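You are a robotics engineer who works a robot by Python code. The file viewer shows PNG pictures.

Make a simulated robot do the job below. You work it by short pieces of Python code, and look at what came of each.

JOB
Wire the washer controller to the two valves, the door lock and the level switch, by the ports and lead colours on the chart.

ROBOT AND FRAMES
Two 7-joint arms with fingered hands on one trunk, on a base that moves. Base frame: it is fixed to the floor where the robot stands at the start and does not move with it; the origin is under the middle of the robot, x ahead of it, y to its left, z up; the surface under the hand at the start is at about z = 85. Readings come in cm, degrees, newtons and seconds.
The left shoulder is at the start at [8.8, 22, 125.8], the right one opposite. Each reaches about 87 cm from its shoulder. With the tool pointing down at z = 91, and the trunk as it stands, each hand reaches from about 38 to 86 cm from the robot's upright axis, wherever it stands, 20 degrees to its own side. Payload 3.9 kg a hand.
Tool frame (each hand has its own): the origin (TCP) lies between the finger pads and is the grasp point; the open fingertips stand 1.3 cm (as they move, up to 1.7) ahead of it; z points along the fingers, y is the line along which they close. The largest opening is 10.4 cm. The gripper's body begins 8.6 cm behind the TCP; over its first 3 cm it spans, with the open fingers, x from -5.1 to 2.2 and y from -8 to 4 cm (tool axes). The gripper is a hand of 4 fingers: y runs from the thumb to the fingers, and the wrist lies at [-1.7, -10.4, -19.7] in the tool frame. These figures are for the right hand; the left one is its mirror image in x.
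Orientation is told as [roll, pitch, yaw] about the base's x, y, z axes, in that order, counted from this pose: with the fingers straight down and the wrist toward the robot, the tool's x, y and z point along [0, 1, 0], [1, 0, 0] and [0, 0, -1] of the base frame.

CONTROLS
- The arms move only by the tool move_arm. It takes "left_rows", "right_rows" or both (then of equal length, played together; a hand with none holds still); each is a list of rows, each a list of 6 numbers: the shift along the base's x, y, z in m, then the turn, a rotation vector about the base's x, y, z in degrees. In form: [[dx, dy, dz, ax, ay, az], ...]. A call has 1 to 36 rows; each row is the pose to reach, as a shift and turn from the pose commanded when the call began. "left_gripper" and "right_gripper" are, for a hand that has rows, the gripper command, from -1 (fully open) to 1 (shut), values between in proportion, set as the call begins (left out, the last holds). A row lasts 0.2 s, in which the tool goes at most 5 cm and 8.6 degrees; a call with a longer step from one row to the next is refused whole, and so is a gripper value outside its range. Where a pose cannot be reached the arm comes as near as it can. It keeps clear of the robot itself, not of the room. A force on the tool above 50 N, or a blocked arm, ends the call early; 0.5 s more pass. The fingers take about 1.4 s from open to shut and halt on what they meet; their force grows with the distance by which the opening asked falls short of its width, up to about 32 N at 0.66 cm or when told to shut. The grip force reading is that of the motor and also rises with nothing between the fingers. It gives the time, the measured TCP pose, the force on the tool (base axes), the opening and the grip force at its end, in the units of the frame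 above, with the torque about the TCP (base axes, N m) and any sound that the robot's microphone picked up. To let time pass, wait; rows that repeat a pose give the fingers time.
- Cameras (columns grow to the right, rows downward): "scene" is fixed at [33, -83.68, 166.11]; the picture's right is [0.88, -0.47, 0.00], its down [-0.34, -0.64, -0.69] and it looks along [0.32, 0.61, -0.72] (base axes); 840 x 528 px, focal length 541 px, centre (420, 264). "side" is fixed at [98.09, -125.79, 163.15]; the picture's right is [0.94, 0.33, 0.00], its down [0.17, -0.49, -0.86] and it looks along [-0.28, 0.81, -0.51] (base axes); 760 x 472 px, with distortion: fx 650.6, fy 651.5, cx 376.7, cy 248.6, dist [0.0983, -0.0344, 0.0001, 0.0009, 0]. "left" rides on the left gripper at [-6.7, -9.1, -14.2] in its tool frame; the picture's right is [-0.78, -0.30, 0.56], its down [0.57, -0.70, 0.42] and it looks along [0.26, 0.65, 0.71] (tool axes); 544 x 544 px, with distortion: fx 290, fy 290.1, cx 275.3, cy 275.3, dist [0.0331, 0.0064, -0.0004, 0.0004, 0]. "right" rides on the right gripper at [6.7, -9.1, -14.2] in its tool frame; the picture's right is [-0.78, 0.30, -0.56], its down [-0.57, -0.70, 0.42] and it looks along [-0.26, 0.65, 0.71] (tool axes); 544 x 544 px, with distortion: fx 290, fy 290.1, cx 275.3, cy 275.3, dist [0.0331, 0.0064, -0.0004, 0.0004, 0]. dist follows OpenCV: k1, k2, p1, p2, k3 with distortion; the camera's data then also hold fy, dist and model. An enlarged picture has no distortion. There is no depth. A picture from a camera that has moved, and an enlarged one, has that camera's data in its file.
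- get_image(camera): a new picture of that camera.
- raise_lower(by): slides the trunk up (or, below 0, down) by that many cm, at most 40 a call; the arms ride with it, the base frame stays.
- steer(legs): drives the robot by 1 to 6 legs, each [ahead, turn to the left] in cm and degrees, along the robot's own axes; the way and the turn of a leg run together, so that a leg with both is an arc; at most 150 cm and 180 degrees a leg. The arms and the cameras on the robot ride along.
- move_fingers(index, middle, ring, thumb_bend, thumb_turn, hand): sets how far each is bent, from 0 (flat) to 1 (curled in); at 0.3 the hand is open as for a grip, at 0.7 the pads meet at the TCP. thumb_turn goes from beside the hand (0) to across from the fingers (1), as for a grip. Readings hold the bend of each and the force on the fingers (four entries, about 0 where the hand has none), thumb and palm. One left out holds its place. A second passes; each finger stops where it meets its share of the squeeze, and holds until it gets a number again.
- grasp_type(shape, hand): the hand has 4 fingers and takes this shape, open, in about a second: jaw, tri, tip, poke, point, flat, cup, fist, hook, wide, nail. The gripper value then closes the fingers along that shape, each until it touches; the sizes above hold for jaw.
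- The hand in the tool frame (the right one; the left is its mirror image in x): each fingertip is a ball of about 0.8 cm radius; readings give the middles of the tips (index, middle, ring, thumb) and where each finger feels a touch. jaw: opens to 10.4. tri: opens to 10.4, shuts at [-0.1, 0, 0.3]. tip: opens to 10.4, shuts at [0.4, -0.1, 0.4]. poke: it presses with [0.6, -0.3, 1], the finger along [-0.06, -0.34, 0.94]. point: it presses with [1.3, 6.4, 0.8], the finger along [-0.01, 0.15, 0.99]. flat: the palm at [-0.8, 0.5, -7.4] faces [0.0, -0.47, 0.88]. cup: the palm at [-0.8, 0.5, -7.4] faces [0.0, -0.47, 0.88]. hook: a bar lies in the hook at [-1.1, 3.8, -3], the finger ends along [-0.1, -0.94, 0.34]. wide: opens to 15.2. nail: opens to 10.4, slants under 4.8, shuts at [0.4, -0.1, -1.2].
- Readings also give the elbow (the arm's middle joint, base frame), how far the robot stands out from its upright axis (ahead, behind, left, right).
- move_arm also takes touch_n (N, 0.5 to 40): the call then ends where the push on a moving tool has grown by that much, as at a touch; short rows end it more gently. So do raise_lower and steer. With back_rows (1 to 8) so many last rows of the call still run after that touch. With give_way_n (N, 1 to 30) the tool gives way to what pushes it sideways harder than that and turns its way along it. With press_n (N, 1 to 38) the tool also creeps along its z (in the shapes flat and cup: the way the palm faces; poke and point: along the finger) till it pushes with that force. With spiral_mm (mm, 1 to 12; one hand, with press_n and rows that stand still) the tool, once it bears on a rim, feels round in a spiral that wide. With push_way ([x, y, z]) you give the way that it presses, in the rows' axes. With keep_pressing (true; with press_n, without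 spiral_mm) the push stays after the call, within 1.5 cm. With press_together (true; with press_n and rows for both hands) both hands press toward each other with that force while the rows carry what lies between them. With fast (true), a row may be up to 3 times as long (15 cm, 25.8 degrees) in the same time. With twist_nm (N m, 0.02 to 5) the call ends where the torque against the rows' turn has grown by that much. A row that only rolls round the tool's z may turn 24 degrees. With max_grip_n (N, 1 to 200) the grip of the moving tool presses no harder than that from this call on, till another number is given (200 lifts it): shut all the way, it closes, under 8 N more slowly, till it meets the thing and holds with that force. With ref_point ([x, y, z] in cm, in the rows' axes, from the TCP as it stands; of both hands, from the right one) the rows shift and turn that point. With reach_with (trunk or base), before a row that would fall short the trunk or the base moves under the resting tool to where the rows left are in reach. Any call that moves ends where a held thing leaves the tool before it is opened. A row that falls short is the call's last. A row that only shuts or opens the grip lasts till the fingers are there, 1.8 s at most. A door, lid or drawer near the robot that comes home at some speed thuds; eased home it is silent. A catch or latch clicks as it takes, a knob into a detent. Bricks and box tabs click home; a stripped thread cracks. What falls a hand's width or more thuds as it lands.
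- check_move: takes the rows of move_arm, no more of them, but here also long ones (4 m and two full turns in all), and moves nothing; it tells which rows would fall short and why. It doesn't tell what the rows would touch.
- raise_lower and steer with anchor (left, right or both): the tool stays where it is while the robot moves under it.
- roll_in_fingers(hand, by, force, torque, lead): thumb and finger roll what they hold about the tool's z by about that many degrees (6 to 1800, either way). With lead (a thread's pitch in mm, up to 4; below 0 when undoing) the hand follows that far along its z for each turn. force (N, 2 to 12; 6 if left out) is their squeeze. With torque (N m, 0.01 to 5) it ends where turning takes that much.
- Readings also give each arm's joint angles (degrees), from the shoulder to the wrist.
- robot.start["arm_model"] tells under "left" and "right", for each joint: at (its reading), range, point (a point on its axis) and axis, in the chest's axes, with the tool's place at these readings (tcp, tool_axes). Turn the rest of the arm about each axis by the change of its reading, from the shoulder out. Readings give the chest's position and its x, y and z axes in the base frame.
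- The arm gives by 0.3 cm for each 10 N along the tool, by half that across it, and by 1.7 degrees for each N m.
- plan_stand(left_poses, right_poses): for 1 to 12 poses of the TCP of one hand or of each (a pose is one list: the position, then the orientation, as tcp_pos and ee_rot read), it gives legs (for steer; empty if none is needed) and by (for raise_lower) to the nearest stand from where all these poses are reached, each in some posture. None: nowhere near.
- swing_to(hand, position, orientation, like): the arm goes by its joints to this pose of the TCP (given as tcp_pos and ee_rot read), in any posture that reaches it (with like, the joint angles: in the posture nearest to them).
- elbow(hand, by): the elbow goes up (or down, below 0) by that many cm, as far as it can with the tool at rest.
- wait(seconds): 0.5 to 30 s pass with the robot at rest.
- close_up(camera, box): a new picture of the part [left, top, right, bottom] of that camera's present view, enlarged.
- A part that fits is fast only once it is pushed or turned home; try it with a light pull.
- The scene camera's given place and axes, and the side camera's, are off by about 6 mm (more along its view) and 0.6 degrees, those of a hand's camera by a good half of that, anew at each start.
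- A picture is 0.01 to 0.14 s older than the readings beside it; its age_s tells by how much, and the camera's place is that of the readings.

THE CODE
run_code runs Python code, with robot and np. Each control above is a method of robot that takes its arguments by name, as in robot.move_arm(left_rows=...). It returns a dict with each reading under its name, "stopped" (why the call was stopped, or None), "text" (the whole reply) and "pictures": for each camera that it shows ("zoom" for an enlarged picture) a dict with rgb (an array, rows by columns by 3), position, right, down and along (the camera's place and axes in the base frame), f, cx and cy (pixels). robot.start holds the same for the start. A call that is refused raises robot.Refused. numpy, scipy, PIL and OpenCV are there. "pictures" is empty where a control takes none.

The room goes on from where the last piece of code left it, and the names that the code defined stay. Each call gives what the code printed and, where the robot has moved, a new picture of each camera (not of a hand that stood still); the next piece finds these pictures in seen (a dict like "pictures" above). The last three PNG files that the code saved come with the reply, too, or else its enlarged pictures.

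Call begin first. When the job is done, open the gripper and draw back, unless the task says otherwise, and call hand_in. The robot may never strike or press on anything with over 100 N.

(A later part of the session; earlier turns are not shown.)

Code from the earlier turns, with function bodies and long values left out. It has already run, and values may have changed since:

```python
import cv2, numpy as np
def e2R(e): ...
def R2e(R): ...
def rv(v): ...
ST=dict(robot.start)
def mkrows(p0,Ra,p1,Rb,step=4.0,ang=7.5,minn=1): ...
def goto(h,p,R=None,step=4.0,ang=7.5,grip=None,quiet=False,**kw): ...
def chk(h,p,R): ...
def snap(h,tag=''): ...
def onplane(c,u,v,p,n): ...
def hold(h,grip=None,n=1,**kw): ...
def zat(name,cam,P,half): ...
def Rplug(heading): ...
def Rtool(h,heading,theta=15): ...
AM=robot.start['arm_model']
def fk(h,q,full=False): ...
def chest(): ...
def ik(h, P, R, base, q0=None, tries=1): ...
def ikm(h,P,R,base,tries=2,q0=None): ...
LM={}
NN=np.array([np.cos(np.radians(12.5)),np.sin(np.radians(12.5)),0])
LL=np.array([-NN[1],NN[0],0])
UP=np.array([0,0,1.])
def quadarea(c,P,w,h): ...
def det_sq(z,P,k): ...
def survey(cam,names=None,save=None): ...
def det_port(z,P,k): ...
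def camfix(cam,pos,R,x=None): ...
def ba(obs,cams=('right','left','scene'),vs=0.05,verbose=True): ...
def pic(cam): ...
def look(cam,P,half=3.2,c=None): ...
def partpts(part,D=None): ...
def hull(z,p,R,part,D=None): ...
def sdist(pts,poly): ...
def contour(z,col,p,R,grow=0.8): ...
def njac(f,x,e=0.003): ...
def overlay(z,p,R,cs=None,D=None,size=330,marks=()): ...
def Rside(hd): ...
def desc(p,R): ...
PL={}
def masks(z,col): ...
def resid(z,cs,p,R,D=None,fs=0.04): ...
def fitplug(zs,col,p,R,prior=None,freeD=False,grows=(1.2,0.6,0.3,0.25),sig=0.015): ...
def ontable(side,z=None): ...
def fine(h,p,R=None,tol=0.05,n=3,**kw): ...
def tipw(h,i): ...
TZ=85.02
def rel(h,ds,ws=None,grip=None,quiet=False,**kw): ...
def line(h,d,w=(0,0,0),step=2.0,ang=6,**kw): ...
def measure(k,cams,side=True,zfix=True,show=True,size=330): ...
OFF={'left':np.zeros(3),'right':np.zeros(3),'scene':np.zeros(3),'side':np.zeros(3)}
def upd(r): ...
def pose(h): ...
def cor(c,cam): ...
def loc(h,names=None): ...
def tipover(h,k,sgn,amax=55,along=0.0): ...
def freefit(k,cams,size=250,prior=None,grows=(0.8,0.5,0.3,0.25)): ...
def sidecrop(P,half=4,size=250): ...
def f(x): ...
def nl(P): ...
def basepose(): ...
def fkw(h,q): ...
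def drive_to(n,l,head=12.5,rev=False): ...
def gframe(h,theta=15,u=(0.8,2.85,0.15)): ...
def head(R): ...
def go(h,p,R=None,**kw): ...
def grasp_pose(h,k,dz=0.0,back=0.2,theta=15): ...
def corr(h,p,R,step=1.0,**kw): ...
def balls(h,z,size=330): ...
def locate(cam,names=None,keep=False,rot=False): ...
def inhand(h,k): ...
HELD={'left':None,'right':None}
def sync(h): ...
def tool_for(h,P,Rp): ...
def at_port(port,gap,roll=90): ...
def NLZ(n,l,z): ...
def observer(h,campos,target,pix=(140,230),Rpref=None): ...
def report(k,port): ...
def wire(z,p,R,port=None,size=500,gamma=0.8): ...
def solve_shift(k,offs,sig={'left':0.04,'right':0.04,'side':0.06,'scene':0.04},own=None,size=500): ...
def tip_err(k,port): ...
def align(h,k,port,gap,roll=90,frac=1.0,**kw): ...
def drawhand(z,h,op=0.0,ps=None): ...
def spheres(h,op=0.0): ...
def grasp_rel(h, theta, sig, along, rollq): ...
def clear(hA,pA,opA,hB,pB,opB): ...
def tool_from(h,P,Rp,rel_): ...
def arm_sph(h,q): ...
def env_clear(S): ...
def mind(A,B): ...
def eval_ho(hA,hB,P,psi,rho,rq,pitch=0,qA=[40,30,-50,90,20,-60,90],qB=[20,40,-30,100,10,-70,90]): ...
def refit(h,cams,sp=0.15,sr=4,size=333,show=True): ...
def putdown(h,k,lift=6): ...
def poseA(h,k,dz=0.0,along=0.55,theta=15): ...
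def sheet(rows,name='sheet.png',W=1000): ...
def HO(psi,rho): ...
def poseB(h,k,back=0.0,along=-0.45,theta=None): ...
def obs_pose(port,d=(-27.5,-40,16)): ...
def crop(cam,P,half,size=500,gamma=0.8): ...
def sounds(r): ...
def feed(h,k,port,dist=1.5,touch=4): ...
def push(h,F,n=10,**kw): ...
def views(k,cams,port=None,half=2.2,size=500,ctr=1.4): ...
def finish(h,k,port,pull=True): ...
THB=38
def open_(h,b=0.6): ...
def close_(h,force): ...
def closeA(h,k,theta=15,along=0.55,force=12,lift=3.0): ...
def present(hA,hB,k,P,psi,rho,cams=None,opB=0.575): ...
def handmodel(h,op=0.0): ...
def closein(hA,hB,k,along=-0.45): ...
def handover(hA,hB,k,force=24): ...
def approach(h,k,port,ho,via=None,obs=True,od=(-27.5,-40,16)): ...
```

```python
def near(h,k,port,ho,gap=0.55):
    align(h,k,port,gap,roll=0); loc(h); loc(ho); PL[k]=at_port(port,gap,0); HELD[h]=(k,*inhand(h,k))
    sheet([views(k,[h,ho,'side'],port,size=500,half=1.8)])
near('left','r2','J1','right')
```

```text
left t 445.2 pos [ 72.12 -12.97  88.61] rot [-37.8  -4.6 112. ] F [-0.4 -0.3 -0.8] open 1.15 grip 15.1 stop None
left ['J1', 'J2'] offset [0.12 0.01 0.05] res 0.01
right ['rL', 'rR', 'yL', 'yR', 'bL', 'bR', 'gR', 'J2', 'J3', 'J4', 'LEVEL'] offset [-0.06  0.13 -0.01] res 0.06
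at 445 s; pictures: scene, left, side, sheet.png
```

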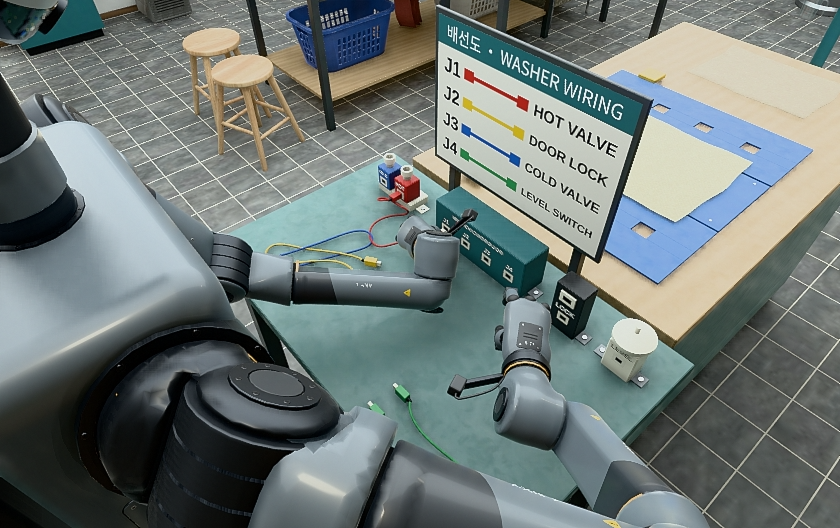

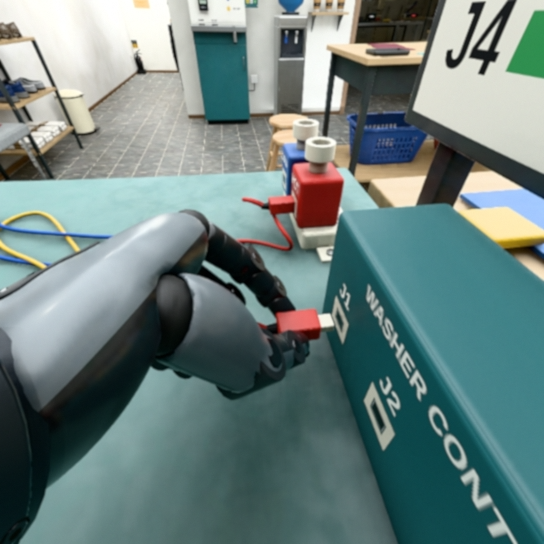

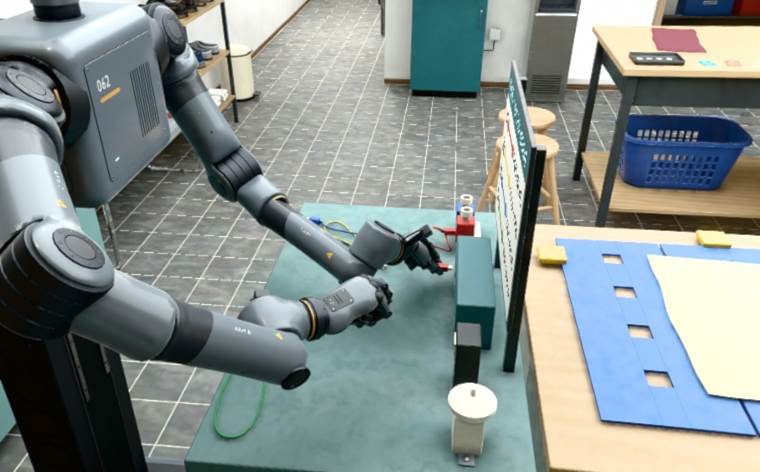

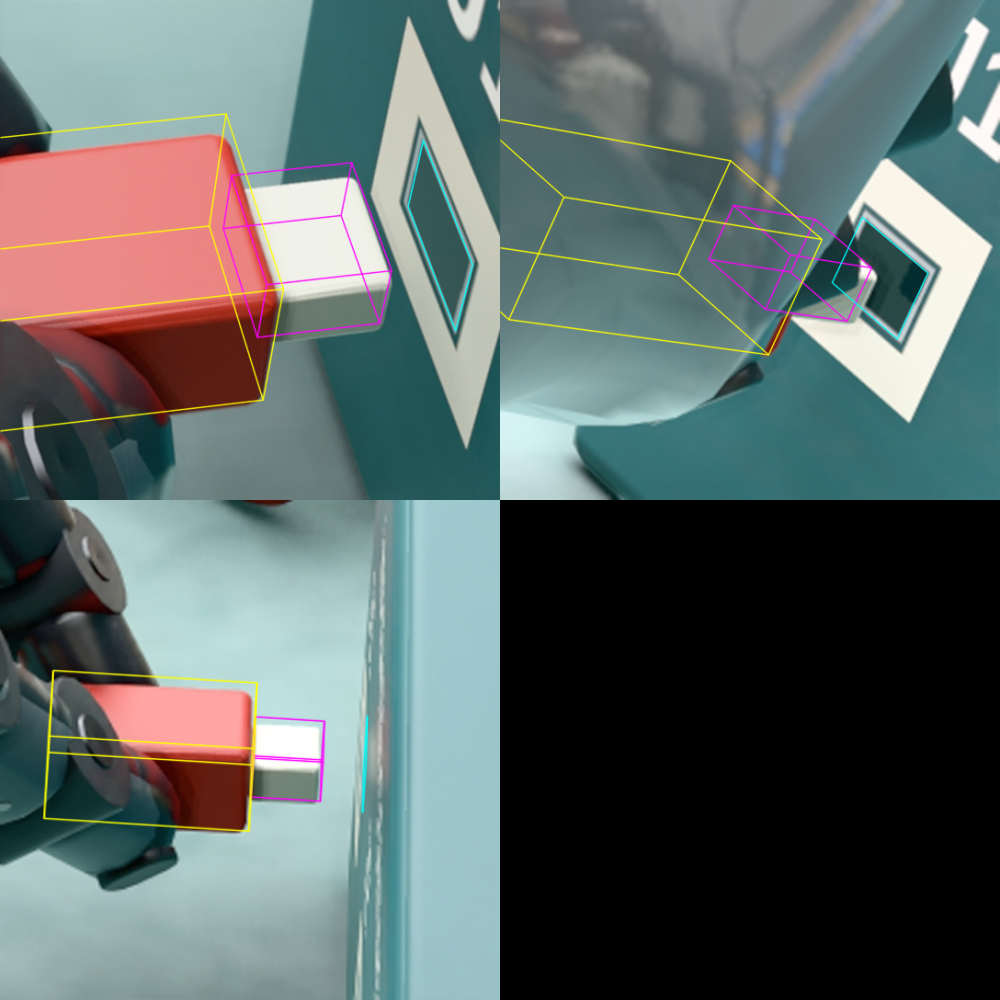

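```python
solve_shift('r2',{'left':(3,11),'right':(9,3),'side':(-2,5)}); report('r2','J1')
def start_in(h,k,port,ho):
    feed(h,k,port); r=push(h,8)
    PL[k]=at_port(port,-0.3,0); loc(h); loc(ho)
    sheet([views(k,[h,ho,'side'],port,size=333,half=2.4,ctr=0.8)])
start_in('left','r2','J1','right')
```

```text
shift n,l,z [-0.02 -0.15  0.04] res [ 0.15  0.25 -0.18  0.01  0.09 -0.4 ]
tip rel port n,l,z [-0.57 -0.14  0.04] yaw err 0.0 pitch 0.0 roll 0.0
left t 450.0 pos [ 72.68 -12.71  88.71] rot [-37.9  -4.7 112. ] F [-1.2 -0.3 -1. ] open 1.15 grip 15.0 stop stopped in row 17 (left hand): the force on the tool changed by as much as was asked; the commanded pose now lies on the row's line, as far along as the tool got
moved [0.66 0.02 0.08] gap was 0.57 [14.9, 0.0, 0.0, 0.0, 15.0, 0.0] []
push 8 moved [ 0.14 -0.   -0.07] F [-5.54 -0.63  0.51] [15.0, 0.0, 0.1, 0.1, 16.1, 0.0] None []
left ['J2'] offset [-0.05  0.01 -0.01] res 0.0
right ['rL', 'rR', 'yL', 'yR', 'bL', 'bR', 'gR', 'J2', 'J3', 'J4', 'LEVEL'] offset [0.12 0.06 0.  ] res 0.06
at 457 s; pictures: scene, left, side, sheet.png
```

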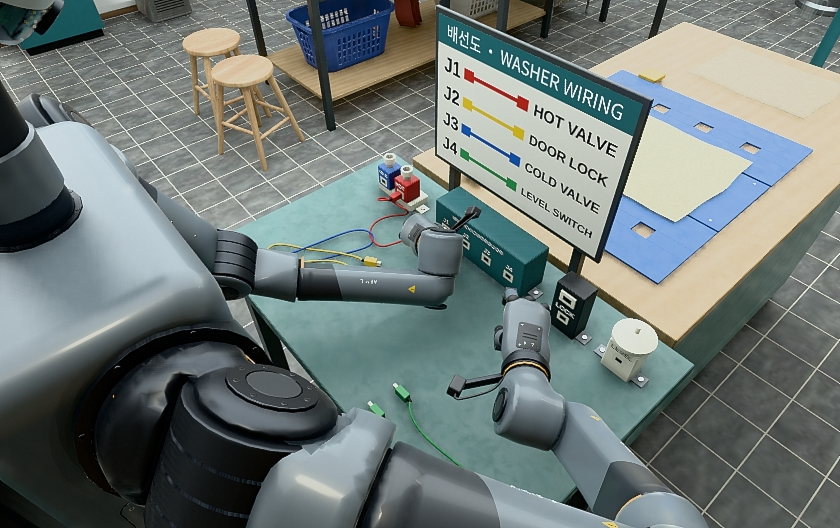

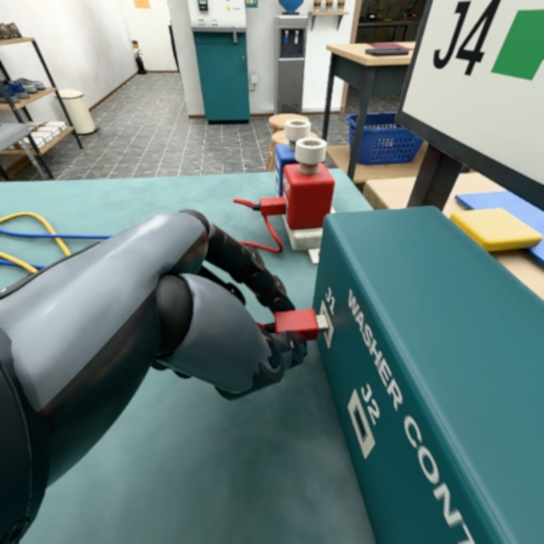

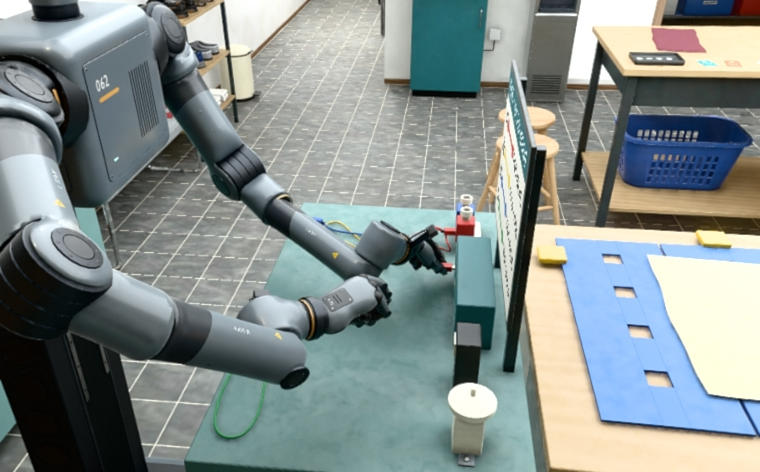

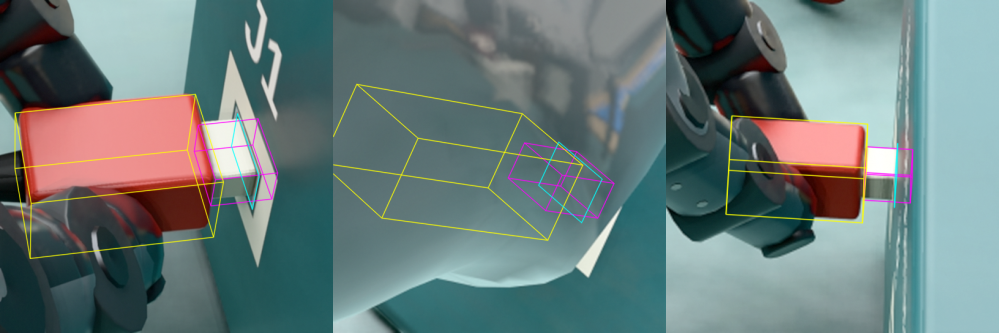

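```python
def home(h):
    for F in(12,16,19):
        r=push(h,F,n=12)
        if any('snap' in s or 'click' in s for s in sounds(r)):
            r=push(h,min(F,14),n=4); return True
    return False
def finish(h,k,port,pull=True):
    if pull:
        p0=pose(h)[0]-OFF[h]; r=hold(h,n=7,press_n=2.5,push_way=[float(-x) for x in NN]); print('pull moved',nl(pose(h)[0]-OFF[h]-p0),'F',nl(np.array(ST[h+'_ft_force'])),sounds(r))
        r=hold(h,n=4,press_n=1.5,push_way=[float(x) for x in NN]); print('F',nl(np.array(ST[h+'_ft_force'])),sounds(r))
    b=ST[h+'_bend']; r=upd(robot.move_fingers(index=min(b[0]-0.07,0.59),thumb_bend=min(b[3]-0.07,0.59),hand=h)); print(ST[h+'_opening'],ST[h+'_touch'],sounds(r)); HELD[h]=None
    r=line(h,UP*2.4-NN*1.0,step=0.4,touch_n=4); print(sounds(r))
    if not r['stopped']: r=line(h,UP*5-NN*4,step=1,touch_n=4); print(sounds(r))
    PL[k]=at_port(port,-0.9,0)
if home('left'):
    finish('left','r2','J1'); loc('left'); loc('right')
    sheet([views('r2',['left','right','side'],size=333,half=2.6,ctr=0.5)])
else: sheet([views('r2',['left','right','side'],size=333,half=2.6,ctr=0.5)])
```

```text
push 12 moved [0.36 0.08 0.03] F [-10.    -0.23   0.72] [15.3, 0.0, 0.0, 0.0, 16.8, 0.1] None []
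push 16 moved [ 0.15 -0.07  0.08] F [-14.82  -0.25   0.56] [15.2, 0.0, 0.0, 0.0, 18.4, 0.0] None []
push 19 moved [ 0.25  0.09 -0.07] F [-17.47  -1.03   0.72] [15.1, 0.0, 0.0, 0.1, 19.7, 0.1] None []
at 467 s; pictures: scene, left, side, sheet.png
```

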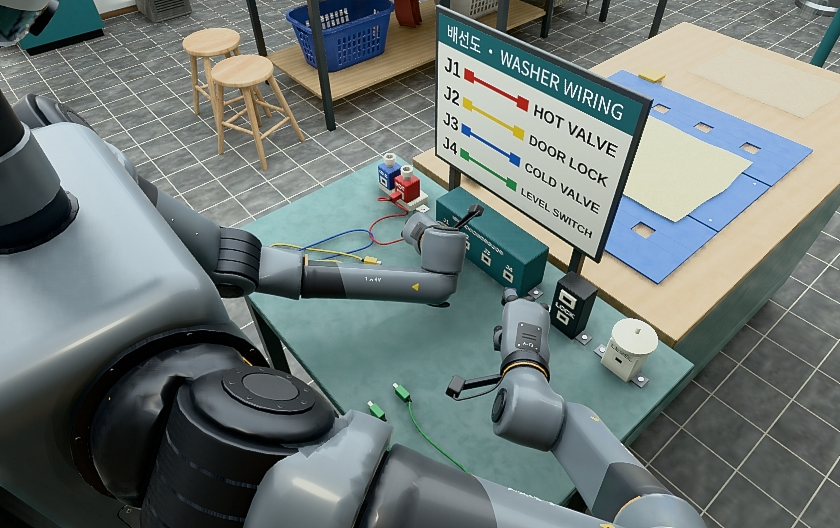

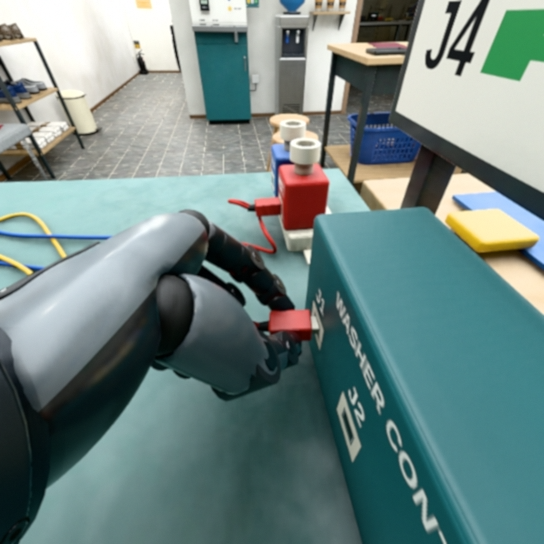

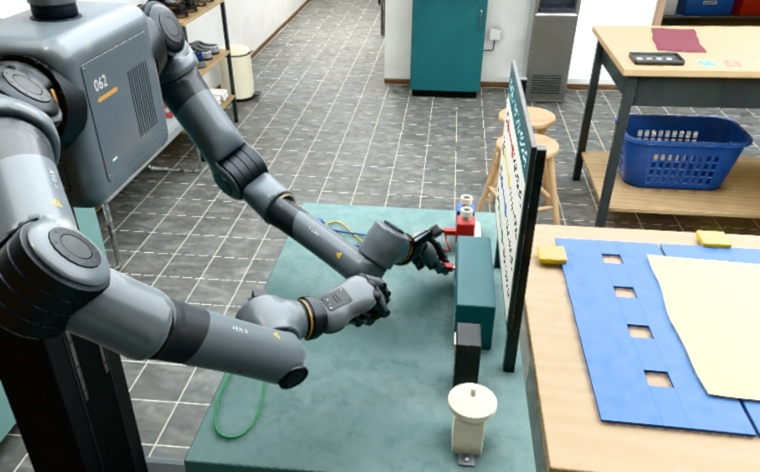

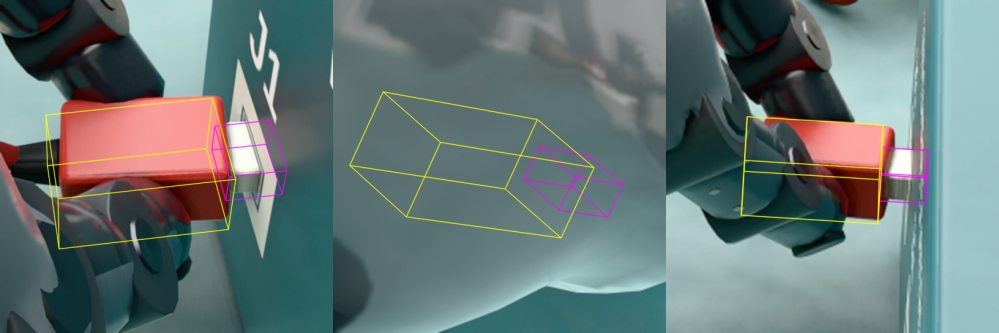

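```python
r=push('left',5,n=6)
line('left',-LL*0.16-UP*0.03)
close_('left',32)
print(nl(np.array(ST['left_ft_force'])))
T=views('r2',['left','side'],size=333,half=2.4,ctr=0.5)
r=push('left',16,n=12)
T2=views('r2',['left','side'],size=333,half=2.4,ctr=0.5)
sheet([T,T2],W=666)
```

```text
push 5 moved [-0.24 -0.07 -0.06] F [-10.05  -0.44   0.21] [15.7, 0.1, 0.0, 0.1, 16.7, 0.0] None []
left t 469.2 pos [ 73.32 -12.58  88.58] rot [-37.7  -4.8 112.1] F [-5.8  0.2  2.3] open 1.14 grip 16.3 stop None
left closed [11.4, 0.1, 0.0, 0.0, 14.7, 0.0] [-0.76, 1.86, 0.41] [-0.88, -0.77, 0.19] [0.61, 1.0, 1.0, 0.72, 0.96] 1.2
[-6.8  -2.49  0.7 ]
push 16 moved [ 0.58  0.08 -0.03] F [-12.24  -3.31   1.39] [13.1, 0.0, 0.0, 0.1, 15.6, 0.0] None ['heard: snap']
at 474 s; pictures: scene, left, side, sheet.png
```

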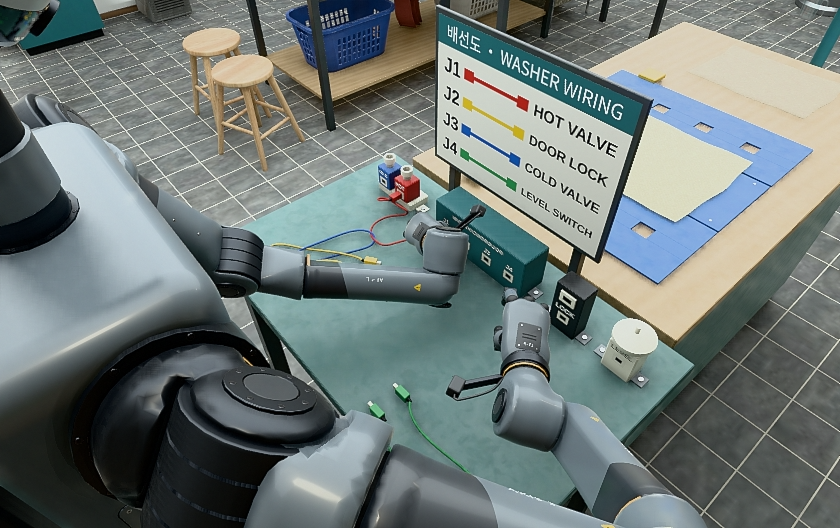

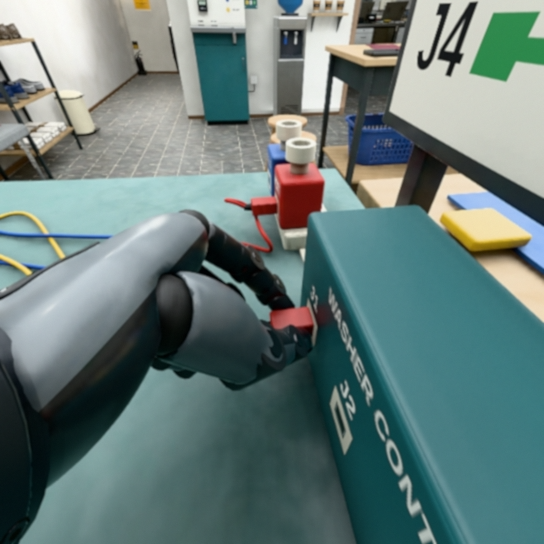

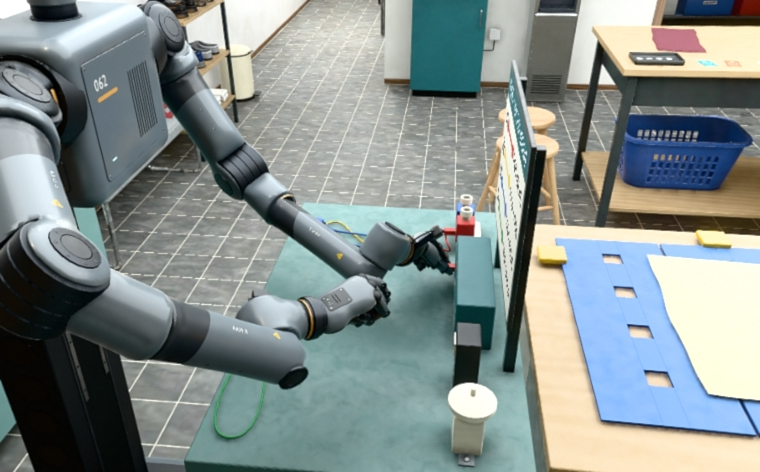

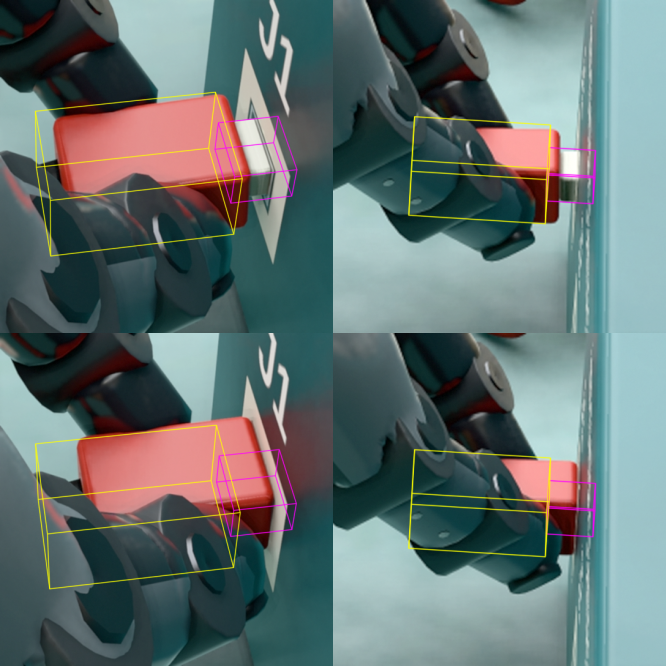

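```python
finish('left','r2','J1'); loc('left'); loc('right')
sheet([views('r2',['left','right','side'],size=333,half=2.6,ctr=0.5)])
```

```text
pull moved [-0.48 -0.15 -0.02] F [ 3.35 -2.89  0.4 ] []
F [-2.33 -2.66  0.5 ] []
3.74 None []
left t 479.4 pos [ 72.57 -12.78  90.99] rot [-37.8  -4.7 112. ] F [ 1.1  0.4 -0.7] open 3.68 grip 0.0 stop None
[]
left t 482.4 pos [ 68.76 -13.7   95.92] rot [-37.8  -4.7 112. ] F [-0.7  0.6 -0.1] open 3.68 grip 0.1 stop None
[]
left ['gL', 'J2'] offset [ 0.03 -0.05 -0.01] res 0.0
right ['rR', 'yL', 'yR', 'bL', 'bR', 'gL', 'gR', 'COLD', 'J2', 'J3', 'J4', 'LEVEL'] offset [ 0.09  0.05 -0.  ] res 0.06
at 482 s; pictures: scene, left, side, sheet.png
```

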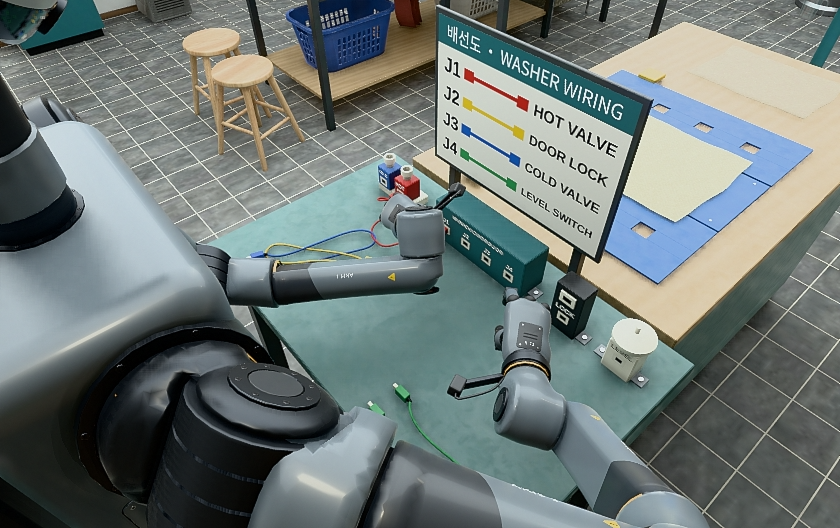

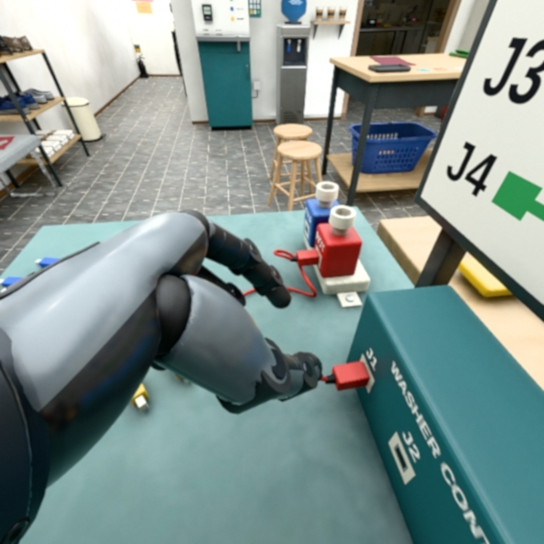

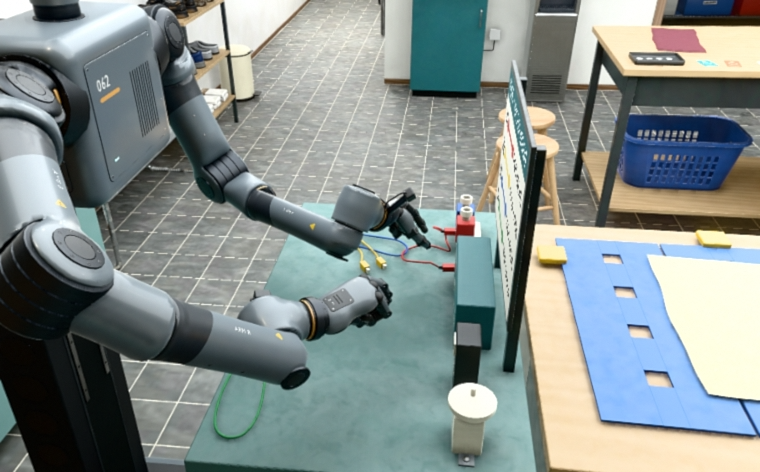

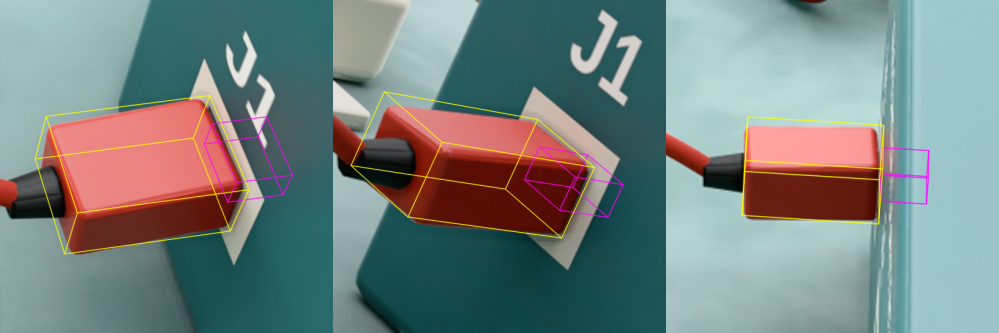

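```python
line('right',NLZ(-8,-4,12),step=3)
def swing(h,p,R,q0):
    m,q=ikm(h,p,R,basepose(),q0=q0)
    r=upd(robot.swing_to(hand=h,position=[float(x) for x in p],orientation=[float(x) for x in R2e(R)],like=[float(x) for x in q])); print('swing',round(m),r['stopped'],ST[h+'_joint angles'])
RPARK=(NLZ(56,-68,110),e2R([0,0,20]))
swing('right',*RPARK,[20,45,-25,110,30,-75,50])
go('left',NLZ(52,-12,104),e2R([-15,10,75]),step=3)
loc('left'); T=[]
for k in('b1','b2','y1','y2'): measure(k,['scene'],show=False,size=250); T.append(measure.tiles)
sheet(T+[[crop('scene',NLZ(52,-14,85),24,700)]])
```

```text
right t 483.8 pos [ 62.36 -48.56 109.5 ] rot [ 12.1 -39.6  43.5] F [ 0.2 -0.5 -1.2] open 3.26 grip 0.1 stop None
swing 11 None [12.3, 40.5, -21.4, 134.5, 25.1, -90.9, 38.0]
left t 489.5 pos [ 53.12  -0.28 104.31] rot [-15.  10.  75.] F [-0.4 -1.1 -0.1] open 3.7 grip 0.1 stop None
   q [-8.3, 31.6, 1.1, 129.9, 10.5, -97.8, 80.0]
left ['COLD'] offset [ 0.01 -0.15 -0.05] res 0.0
b1 ['scene'] pos [38.43  2.95 85.82] head 175.5 pitch 0.0 roll 90.0 n,l 38.15 -5.44 [-0. -0. -0.]
b2 ['scene'] pos [36.79 -0.87 85.82] head 179.4 pitch -0.0 roll 90.0 n,l 35.73 -8.81 [-0. -0. -0.]
y1 ['scene'] pos [58.89 -9.82 85.82] head -44.4 pitch -0.0 roll 90.0 n,l 55.37 -22.33 [-0. -0. -0.]
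y2 ['scene'] pos [ 56.02 -12.53  85.82] head -46.4 pitch -0.0 roll 90.0 n,l 51.98 -24.36 [-0. -0. -0.]
at 489 s; pictures: scene, right, left, side, sheet.png
```

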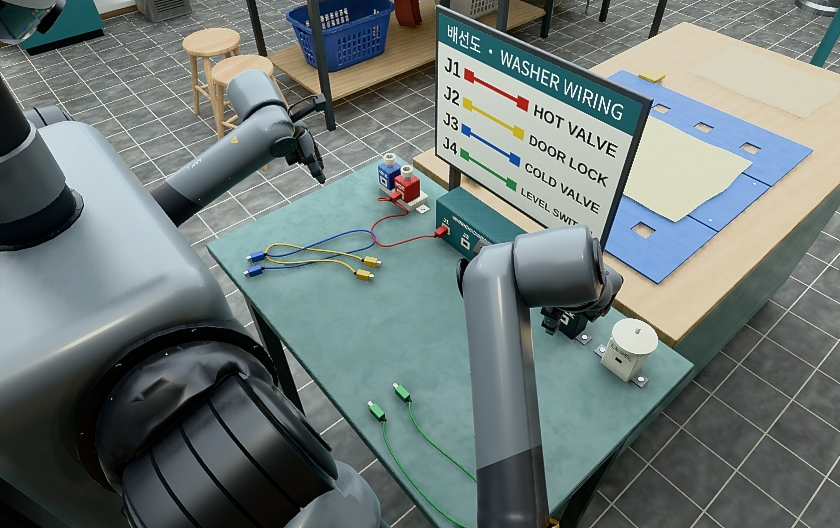

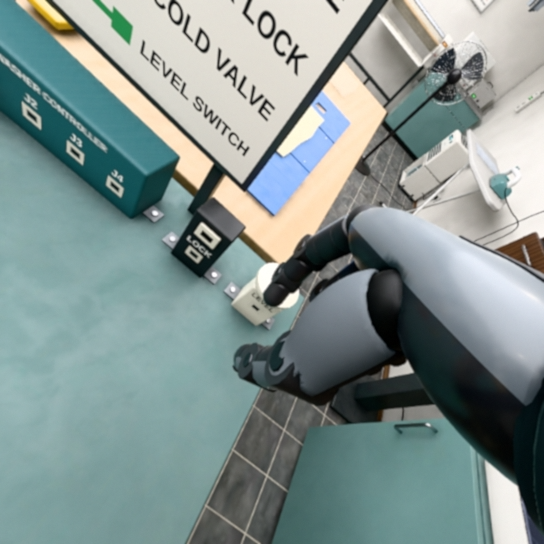

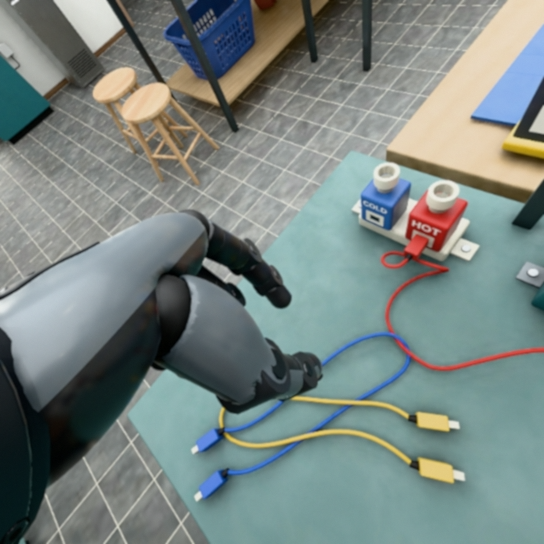

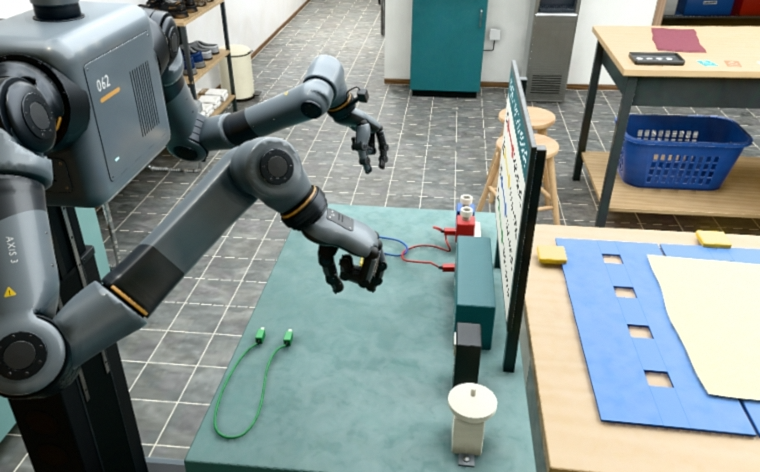

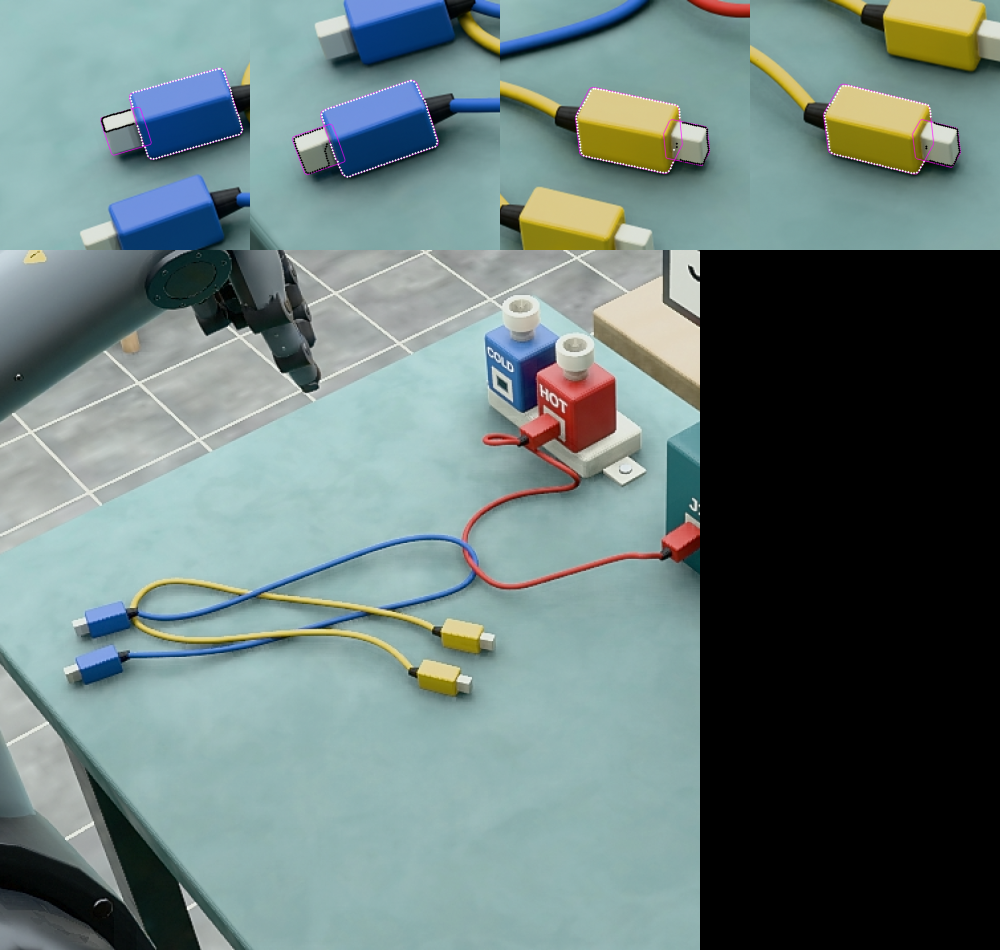

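```python
r=robot.get_image(camera='scene')
from PIL import Image
z=robot.close_up(camera='scene',box=[180,60,760,425])
Image.fromarray(z['pictures']['zoom']['rgb']).save('a.png')
```

```text
ray (c, u, v)
onz (c, u, v, z)
onx (c, u, v, x)
proj (c, P)
tri (*obs)
zoom (name, cam, box)
e2R (e)
R2e (R)
rv (v)
upd (r)
pose (h)
brief (h, r=None)
mkrows (p0, Ra, p1, Rb, step=4.0, ang=7.5, minn=1)
goto (h, p, R=None, step=4.0, ang=7.5, grip=None, quiet=False, **kw)
chk (h, p, R)
snap (h, tag='')
onplane (c, u, v, p, n)
hold (h, grip=None, n=1, **kw)
zat (name, cam, P, half)
gframe (h, theta=15, u=(0.8, 2.85, 0.15))
Rplug (heading)
Rtool (h, heading, theta=15)
least_squares (fun, x0, jac='2-point', bounds=(-inf, inf), method='trf', ftol=1e-08, xtol=1e-08, gtol=1e-08, x_scale=None, loss='linear', f_scale=1.0, diff_step=None, tr_solver=None, tr_options=None, jac_sparsity=None, max_nfev=None, verbose=0, args=(), kwargs=None, callback=None, workers=None)
fk (h, q, full=False)
chest ()
ik (h, P, R, base, q0=None, tries=1)
ikm (h, P, R, base, tries=2, q0=None)
quadarea (c, P, w, h)
det_port (z, P, k)
det_sq (z, P, k)
survey (cam, names=None, save=None)
sheet (rows, name='sheet.png', W=1000)
camfix (cam, pos, R, x=None)
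ba (obs, cams=('right', 'left', 'scene'), vs=0.05, verbose=True)
cor (c, cam)
pic (cam)
look (cam, P, half=3.2, c=None)
masks (z, col)
partpts (part, D=None)
hull (z, p, R, part, D=None)
sdist (pts, poly)
contour (z, col, p, R, grow=0.8)
resid (z, cs, p, R, D=None, fs=0.04)
fitplug (zs, col, p, R, prior=None, freeD=False, grows=(1.2, 0.6, 0.3, 0.25), sig=0.015)
njac (f, x, e=0.003)
overlay (z, p, R, cs=None, D=None, size=330, marks=())
Rside (hd)
desc (p, R)
ontable (side, z=None)
fine (h, p, R=None, tol=0.05, n=3, **kw)
tipw (h, i)
locate (cam, names=None, keep=False, rot=False)
rel (h, ds, ws=None, grip=None, quiet=False, **kw)
line (h, d, w=(0, 0, 0), step=2.0, ang=6, **kw)
measure (k, cams, side=True, zfix=True, show=True, size=330)
loc (h, names=None)
tipover (h, k, sgn, amax=55, along=0.0)
freefit (k, cams, size=250, prior=None, grows=(0.8, 0.5, 0.3, 0.25))
sidecrop (P, half=4, size=250)
f (x)
nl (P)
basepose ()
fkw (h, q)
drive_to (n, l, head=12.5, rev=False)
head (R)
go (h, p, R=None, **kw)
grasp_pose (h, k, dz=0.0, back=0.2, theta=15)
corr (h, p, R, step=1.0, **kw)
balls (h, z, size=330)
inhand (h, k)
sync (h)
tool_for (h, P, Rp)
at_port (port, gap, roll=90)
NLZ (n, l, z)
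observer (h, campos, target, pix=(140, 230), Rpref=None)
report (k, port)
wire (z, p, R, port=None, size=500, gamma=0.8)
views (k, cams, port=None, half=2.2, size=500, ctr=1.4)
solve_shift (k, offs, sig={'left': 0.04, 'right': 0.04, 'side': 0.06, 'scene': 0.04}, own=None, size=500)
tip_err (k, port)
align (h, k, port, gap, roll=90, frac=1.0, **kw)
handmodel (h, op=0.0)
drawhand (z, h, op=0.0, ps=None)
spheres (h, op=0.0)
grasp_rel (h, theta, sig, along, rollq)
clear (hA, pA, opA, hB, pB, opB)
tool_from (h, P, Rp, rel_)
arm_sph (h, q)
env_clear (S)
mind (A, B)
eval_ho (hA, hB, P, psi, rho, rq, pitch=0, qA=[40, 30, -50, 90, 20, -60, 90], qB=[20, 40, -30, 100, 10, -70, 90])
refit (h, cams, sp=0.15, sr=4, size=333, show=True)
putdown (h, k, lift=6)
poseA (h, k, dz=0.0, along=0.55, theta=15)
HO (psi, rho)
poseB (h, k, back=0.0, along=-0.45, theta=None)
handover (hA, hB, k, force=24)
obs_pose (port, d=(-27.5, -40, 16))
crop (cam, P, half, size=500, gamma=0.8)
sounds (r)
feed (h, k, port, dist=1.5, touch=4)
push (h, F, n=10, **kw)
finish (h, k, port, pull=True)
open_ (h, b=0.6)
close_ (h, force)
present (hA, hB, k, P, psi, rho, cams=None, opB=0.575)
closein (hA, hB, k, along=-0.45)
approach (h, k, port, ho, via=None, obs=True, od=(-27.5, -40, 16))
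near (h, k, port, ho, gap=0.55)
start_in (h, k, port, ho)
home (h)
swing (h, p, R, q0)
at 489 s; pictures: a.png
```

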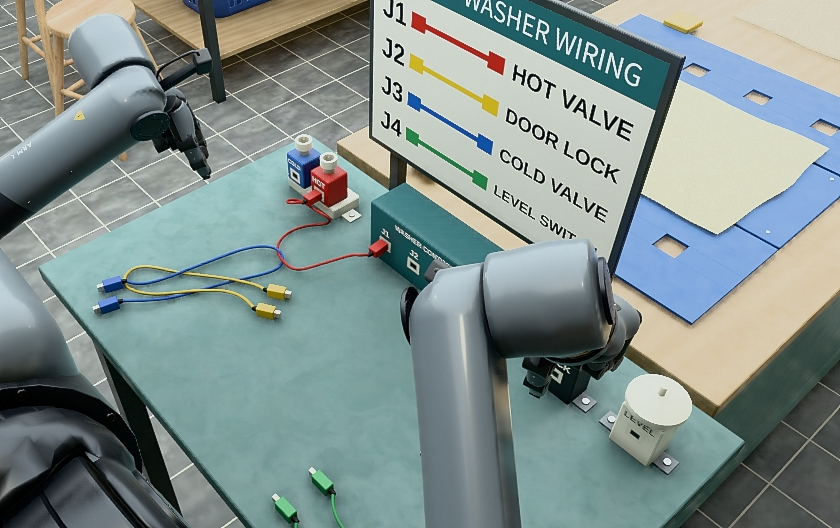

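```python
print({k:(nl(v[0]).round(2),round(head(v[1]),1)) for k,v in PL.items()})
```

```text
{'r1': (array([ 70.21, -12.12,  89.04]), np.float64(12.6)), 'r2': (array([ 70.23, -27.53,  89.05]), np.float64(12.6)), 'y1': (array([ 55.37, -22.33,  85.82]), np.float64(-44.4)), 'y2': (array([ 51.98, -24.36,  85.82]), np.float64(-46.4)), 'b1': (array([38.15, -5.44, 85.82]), np.float64(175.5)), 'b2': (array([35.73, -8.81, 85.82]), np.float64(179.4)), 'g1': (array([ 40.98, -50.73,  85.82]), np.float64(104.6)), 'g2': (array([ 35.64, -50.72,  85.82]), np.float64(104.3)), 'r1n': (array([ 61.  , -34.  ,  85.82]), np.float64(-70.0))}
at 489 s; pictures: none, as the robot has not moved
```

```python
b0=basepose(); print(b0, AM['left']['range'], AM['right']['range'])
def insm(h,port,b,gap=0):
    P,Rp=at_port(port,gap,0); p,R=tool_from(h,P,Rp,grasp_rel(h,THB,1,-0.45,0))
    q0=[20,40,-30,100,10,-70,90]
    return ikm(h,p,R,b,q0=q0)
for h,port,hs in(('left','LOCK',(0,-10,-20,-30)),('left','LEVEL',(-20,-30,-40)),('right','J4',(0,10,20)),('right','COLD',(30,40,50))):
    for dh in hs:
        b=b0.copy(); b[2]+=dh
        m,q=insm(h,port,b); print(h,port,dh,round(m,1),q.round(0))
```

```text
[ 16.41 -47.2   12.46 133.77] [[-66.0, 170.0], [-23.0, 147.0], [-147.0, 147.0], [2.0, 144.0], [-164.0, 164.0], [-115.0, 115.0], [-172.0, 172.0]] [[-66.0, 170.0], [-23.0, 147.0], [-147.0, 147.0], [2.0, 144.0], [-164.0, 164.0], [-115.0, 115.0], [-172.0, 172.0]]
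left LOCK 0 -3.2 [ 53. -23. -67.  21.  -2. -86. 172.]
left LOCK -10 -0.6 [ 49. -23. -29.  16. -37. -86. 172.]
left LOCK -20 5.8 [ 34. -13. -24.  39. -44. -94. 166.]
left LOCK -30 11.3 [ 23.  -9. -13.  54. -52. -95. 161.]
left LEVEL -20 -4.6 [ 53. -23. -19.  15. -39. -88. 172.]
left LEVEL -30 -2.0 [ 52. -23.  32.  17. -85. -86. 172.]
left LEVEL -40 1.1 [ 41. -14.   8.  29. -60. -93. 171.]
right J4 0 -0.4 [ 50. -23. -58.  17. -13. -84. 172.]
right J4 10 7.0 [ 35. -13. -36.  39. -37. -92. 165.]
right J4 20 12.6 [ 24.  -8. -23.  54. -48. -94. 159.]
right COLD 30 -15.6 [ 63. -23. -20.  11. -27. -83. 172.]
right COLD 40 -12.8 [  66.  -23.   73.   11. -112.  -80.  172.]
right COLD 50 -10.0 [ 62. -14.  58.  13. -94. -84. 172.]
at 489 s; pictures: none, as the robot has not moved
```

```python
def pA_at(h,n,l,hd,dz=0,sig=-1,along=0.55):
    return tool_from(h,NLZ(n,l,TZ+1.0+dz),rv([0,0,hd]),grasp_rel(h,15,sig,along,0))
b=basepose()
for sig in(-1,1):
  for seed in([0,40,-10,120,10,-90,0],[0,40,-10,120,10,-90,120],[0,40,-10,120,10,-90,-120]):
    m,q=ikm('left',*pA_at('left',38.15,-5.44,175.5,0,sig),b,q0=seed); print('b1 sig',sig,round(m),q.round(0),R2e(pA_at('left',38.15,-5.44,175.5,0,sig)[1]).round(0))
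m,q=ikm('left',*pA_at('left',38.15,-5.44,175.5),b,q0=[0,40,-10,120,10,-90,120])
for t,hd in zip(np.linspace(0,1,9),np.linspace(175.5,-64.5,9)):
    n=38.15+t*14; l=-5.44
    m,q=ikm('left',*pA_at('left',n,l,hd,3),b,q0=q); print(round(hd),round(m),q.round(0))
for dh in(0,15,25,35):
    bb=b.copy(); bb[2]+=dh
    for (n,l,hd) in((52,-5,15),(52,-5,-20),(52,-5,-50),(52,-5,-65),(48,-3,-50)):
        m,q=ikm('right',*pA_at('right',n,l,hd),bb,q0=[40,30,-50,90,20,-60,90]); print('right',dh,n,l,hd,round(m),q.round(0))
```

```text
b1 sig -1 24 [-42.  16.  -2. 117. -26. -54.  94.] [-15.  -3.  86.]
b1 sig -1 25 [-41.  57. -21. 118. -18. -62. 134.] [-15.  -3.  86.]
b1 sig -1 1 [  56.   89. -138.  122.  -10.  -66. -171.] [-15.  -3.  86.]
b1 sig 1 32 [  16.   75.  -45.   82.  116.  -83. -106.] [-15.  -3. -94.]
b1 sig 1 -6 [ 72.  10. 136.  75. -90. -94. 172.] [-15.  -3. -94.]
b1 sig 1 25 [   6.   67.  -28.   82.  105.  -90. -103.] [-15.  -3. -94.]
176 21 [-45.  39.  -9. 123. -20. -62. 113.]
146 21 [-42.  15.  10. 123.   8. -44.  44.]
116 27 [-34.  22.  20. 117.  48. -52.  -3.]
86 40 [-24.  37.  20. 104.  76. -63. -34.]
56 47 [-10.  61.  -1.  86. 105. -68. -60.]
26 34 [ 18.  68. -33.  69. 118. -81. -86.]
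-4 25 [  46.   63.  -70.   55.  125.  -90. -111.]
-34 23 [  63.   54.  -98.   51.  129.  -92. -133.]
-64 25 [  68.   52. -107.   62.  116.  -90. -147.]
right 0 52 -5 15 -12 [ 70. -23. -82.  33. 100. -32. -33.]
right 0 52 -5 -20 -8 [  69.  -23. -102.   36.   64.  -15.   43.]
right 0 52 -5 -50 -7 [  67.  -23. -108.   39.   28.  -29.  103.]
right 0 52 -5 -65 -8 [  66.  -23. -108.   42.   24.  -40.  116.]
right 0 48 -3 -50 -8 [  64.  -23. -106.   43.   22.  -33.  106.]
right 15 52 -5 15 -7 [ 67. -19. -62.  21.  91. -38. -40.]
right 15 52 -5 -20 -2 [  69.  -22. -103.   21.   89.  -16.   26.]
right 15 52 -5 -50 -1 [  70.  -23. -124.   26.   50.  -26.  106.]
right 15 52 -5 -65 -2 [  69.  -23. -118.   30.   42.  -40.  120.]
right 15 48 -3 -50 -2 [  68.  -23. -116.   31.   38.  -32.  110.]
right 25 52 -5 15 -4 [ 65. -11. -56.  21.  91. -41. -41.]
right 25 52 -5 -20 20 [  67.   -3. -100.   38.   64.  -16.   51.]
right 25 52 -5 -50 20 [  63.   -3. -100.   45.   25.  -38.  109.]
right 25 52 -5 -65 14 [  66.   -9. -106.   41.   31.  -48.  123.]
right 25 48 -3 -50 15 [  65.   -8. -105.   43.   27.  -40.  114.]
right 35 52 -5 15 -1 [ 62.  -2. -51.  21.  91. -44. -43.]
right 35 52 -5 -20 38 [ 51.  15. -75.  58.  35. -28.  56.]
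right 35 52 -5 -50 34 [ 48.  11. -77.  60.   8. -48. 101.]
right 35 52 -5 -65 31 [ 53.   8. -86.  57.  12. -59. 119.]
right 35 48 -3 -50 30 [ 52.   7. -85.  59.  10. -50. 108.]
at 489 s; pictures: none, as the robot has not moved
```

```python
def closeA(h,k,theta=15,along=0.55,force=17,lift=3.0,sig=-1):
    p,R=tool_from(h,np.r_[PL[k][0][:2],TZ+1.45],rv([0,0,head(PL[k][1])]),grasp_rel(h,theta,sig,along,0)); r=corr(h,p,R,step=0.7,touch_n=4)
    if r['stopped']: return False
    r=line(h,[0,0,-0.9],step=0.07,touch_n=2.0,quiet=True); print('touch',r['stopped'] and r['stopped'][:17],ST[h+'_touch'],'z',pose(h)[0][2]-p[2])
    line(h,[0,0,0.05],quiet=True)
    upd(robot.move_fingers(index=0.64,thumb_bend=0.63,hand=h)); print('pre',ST[h+'_fingertips'][0],ST[h+'_fingertips'][3],ST[h+'_opening'],ST[h+'_finger forces'])
    close_(h,force)
    A=grasp_rel(h,theta,sig,along,0); Q=A[1].T; q=-Q@(A[0]+[0,0,0.2]); HELD[h]=(k,q,Q@rv([-90 if h=='right' else 90,0,0]))
    line(h,[0,0,lift],step=0.6); print(ST[h+'_finger forces'])
    return True
open_('right',0.61); print(ST['right_fingertips'],ST['right_opening'])
measure('y1',['scene'],show=False); measure('y2',['scene'],show=False)
p,R=poseA('right','y1',12); print(chk('right',p,R)[:300])
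go('right',p,R,step=3)
go('right',*poseA('right','y1',3),step=1.5,touch_n=4)
loc('right'); measure('y1',['right'],show=False); T=measure.tiles; measure('y2',['right'],show=False)
sheet([T+measure.tiles+[overlay(balls('right',look('right',PL['y1'][0],5)),*PL['y1'],size=333)]])
```

```text
[[0.97, 1.97, 0.36], [-1.05, -0.69, -5.64], [-3.04, -0.89, -6.2], [0.87, -2.23, 0.32]] 2.61
y1 ['scene'] pos [58.89 -9.81 85.82] head -44.3 pitch -0.0 roll 90.0 n,l 55.37 -22.33 [-0. -0. -0.]
y2 ['scene'] pos [ 56.02 -12.53  85.82] head -46.2 pitch -0.0 roll 90.0 n,l 51.98 -24.35 [-0. -0. -0.]
every row is in reach
right fingertips at the last pose, as now bent (base frame): [[60.5, -8.6, 98.1], [61.0, -13.1, 103.3], [62.2, -14.6, 103.3], [57.7, -11.5, 98.0]]
right t 494.1 pos [ 59.98 -10.86  98.21] rot [14.8 -3.  44.9] F [-0.5  0.5 -0.8] open 2.6 grip 0.0 stop None
   q [46.1, 0.3, -65.2, 78.3, 20.7, -55.8, 54.2]
right t 498.1 pos [ 59.91 -10.3   89.2 ] rot [15.1 -3.  45. ] F [ 0.1  1.3 -0.4] open 2.6 grip 0.0 stop None
   q [48.9, -1.7, -77.6, 62.9, 21.1, -39.5, 63.2]
right ['COLD'] offset [-0.17  0.11 -0.01] res 0.01
y1 ['right'] pos [58.76 -9.96 85.82] head -51.1 pitch 0.0 roll 90.0 n,l 55.21 -22.44 [-0. -0. -0.]
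y2 ['right'] pos [ 55.98 -12.63  85.82] head -45.8 pitch 0.0 roll 89.7 n,l 51.92 -24.44 [ 0. -0. -0.]
at 498 s; pictures: scene, right, side, sheet.png
```

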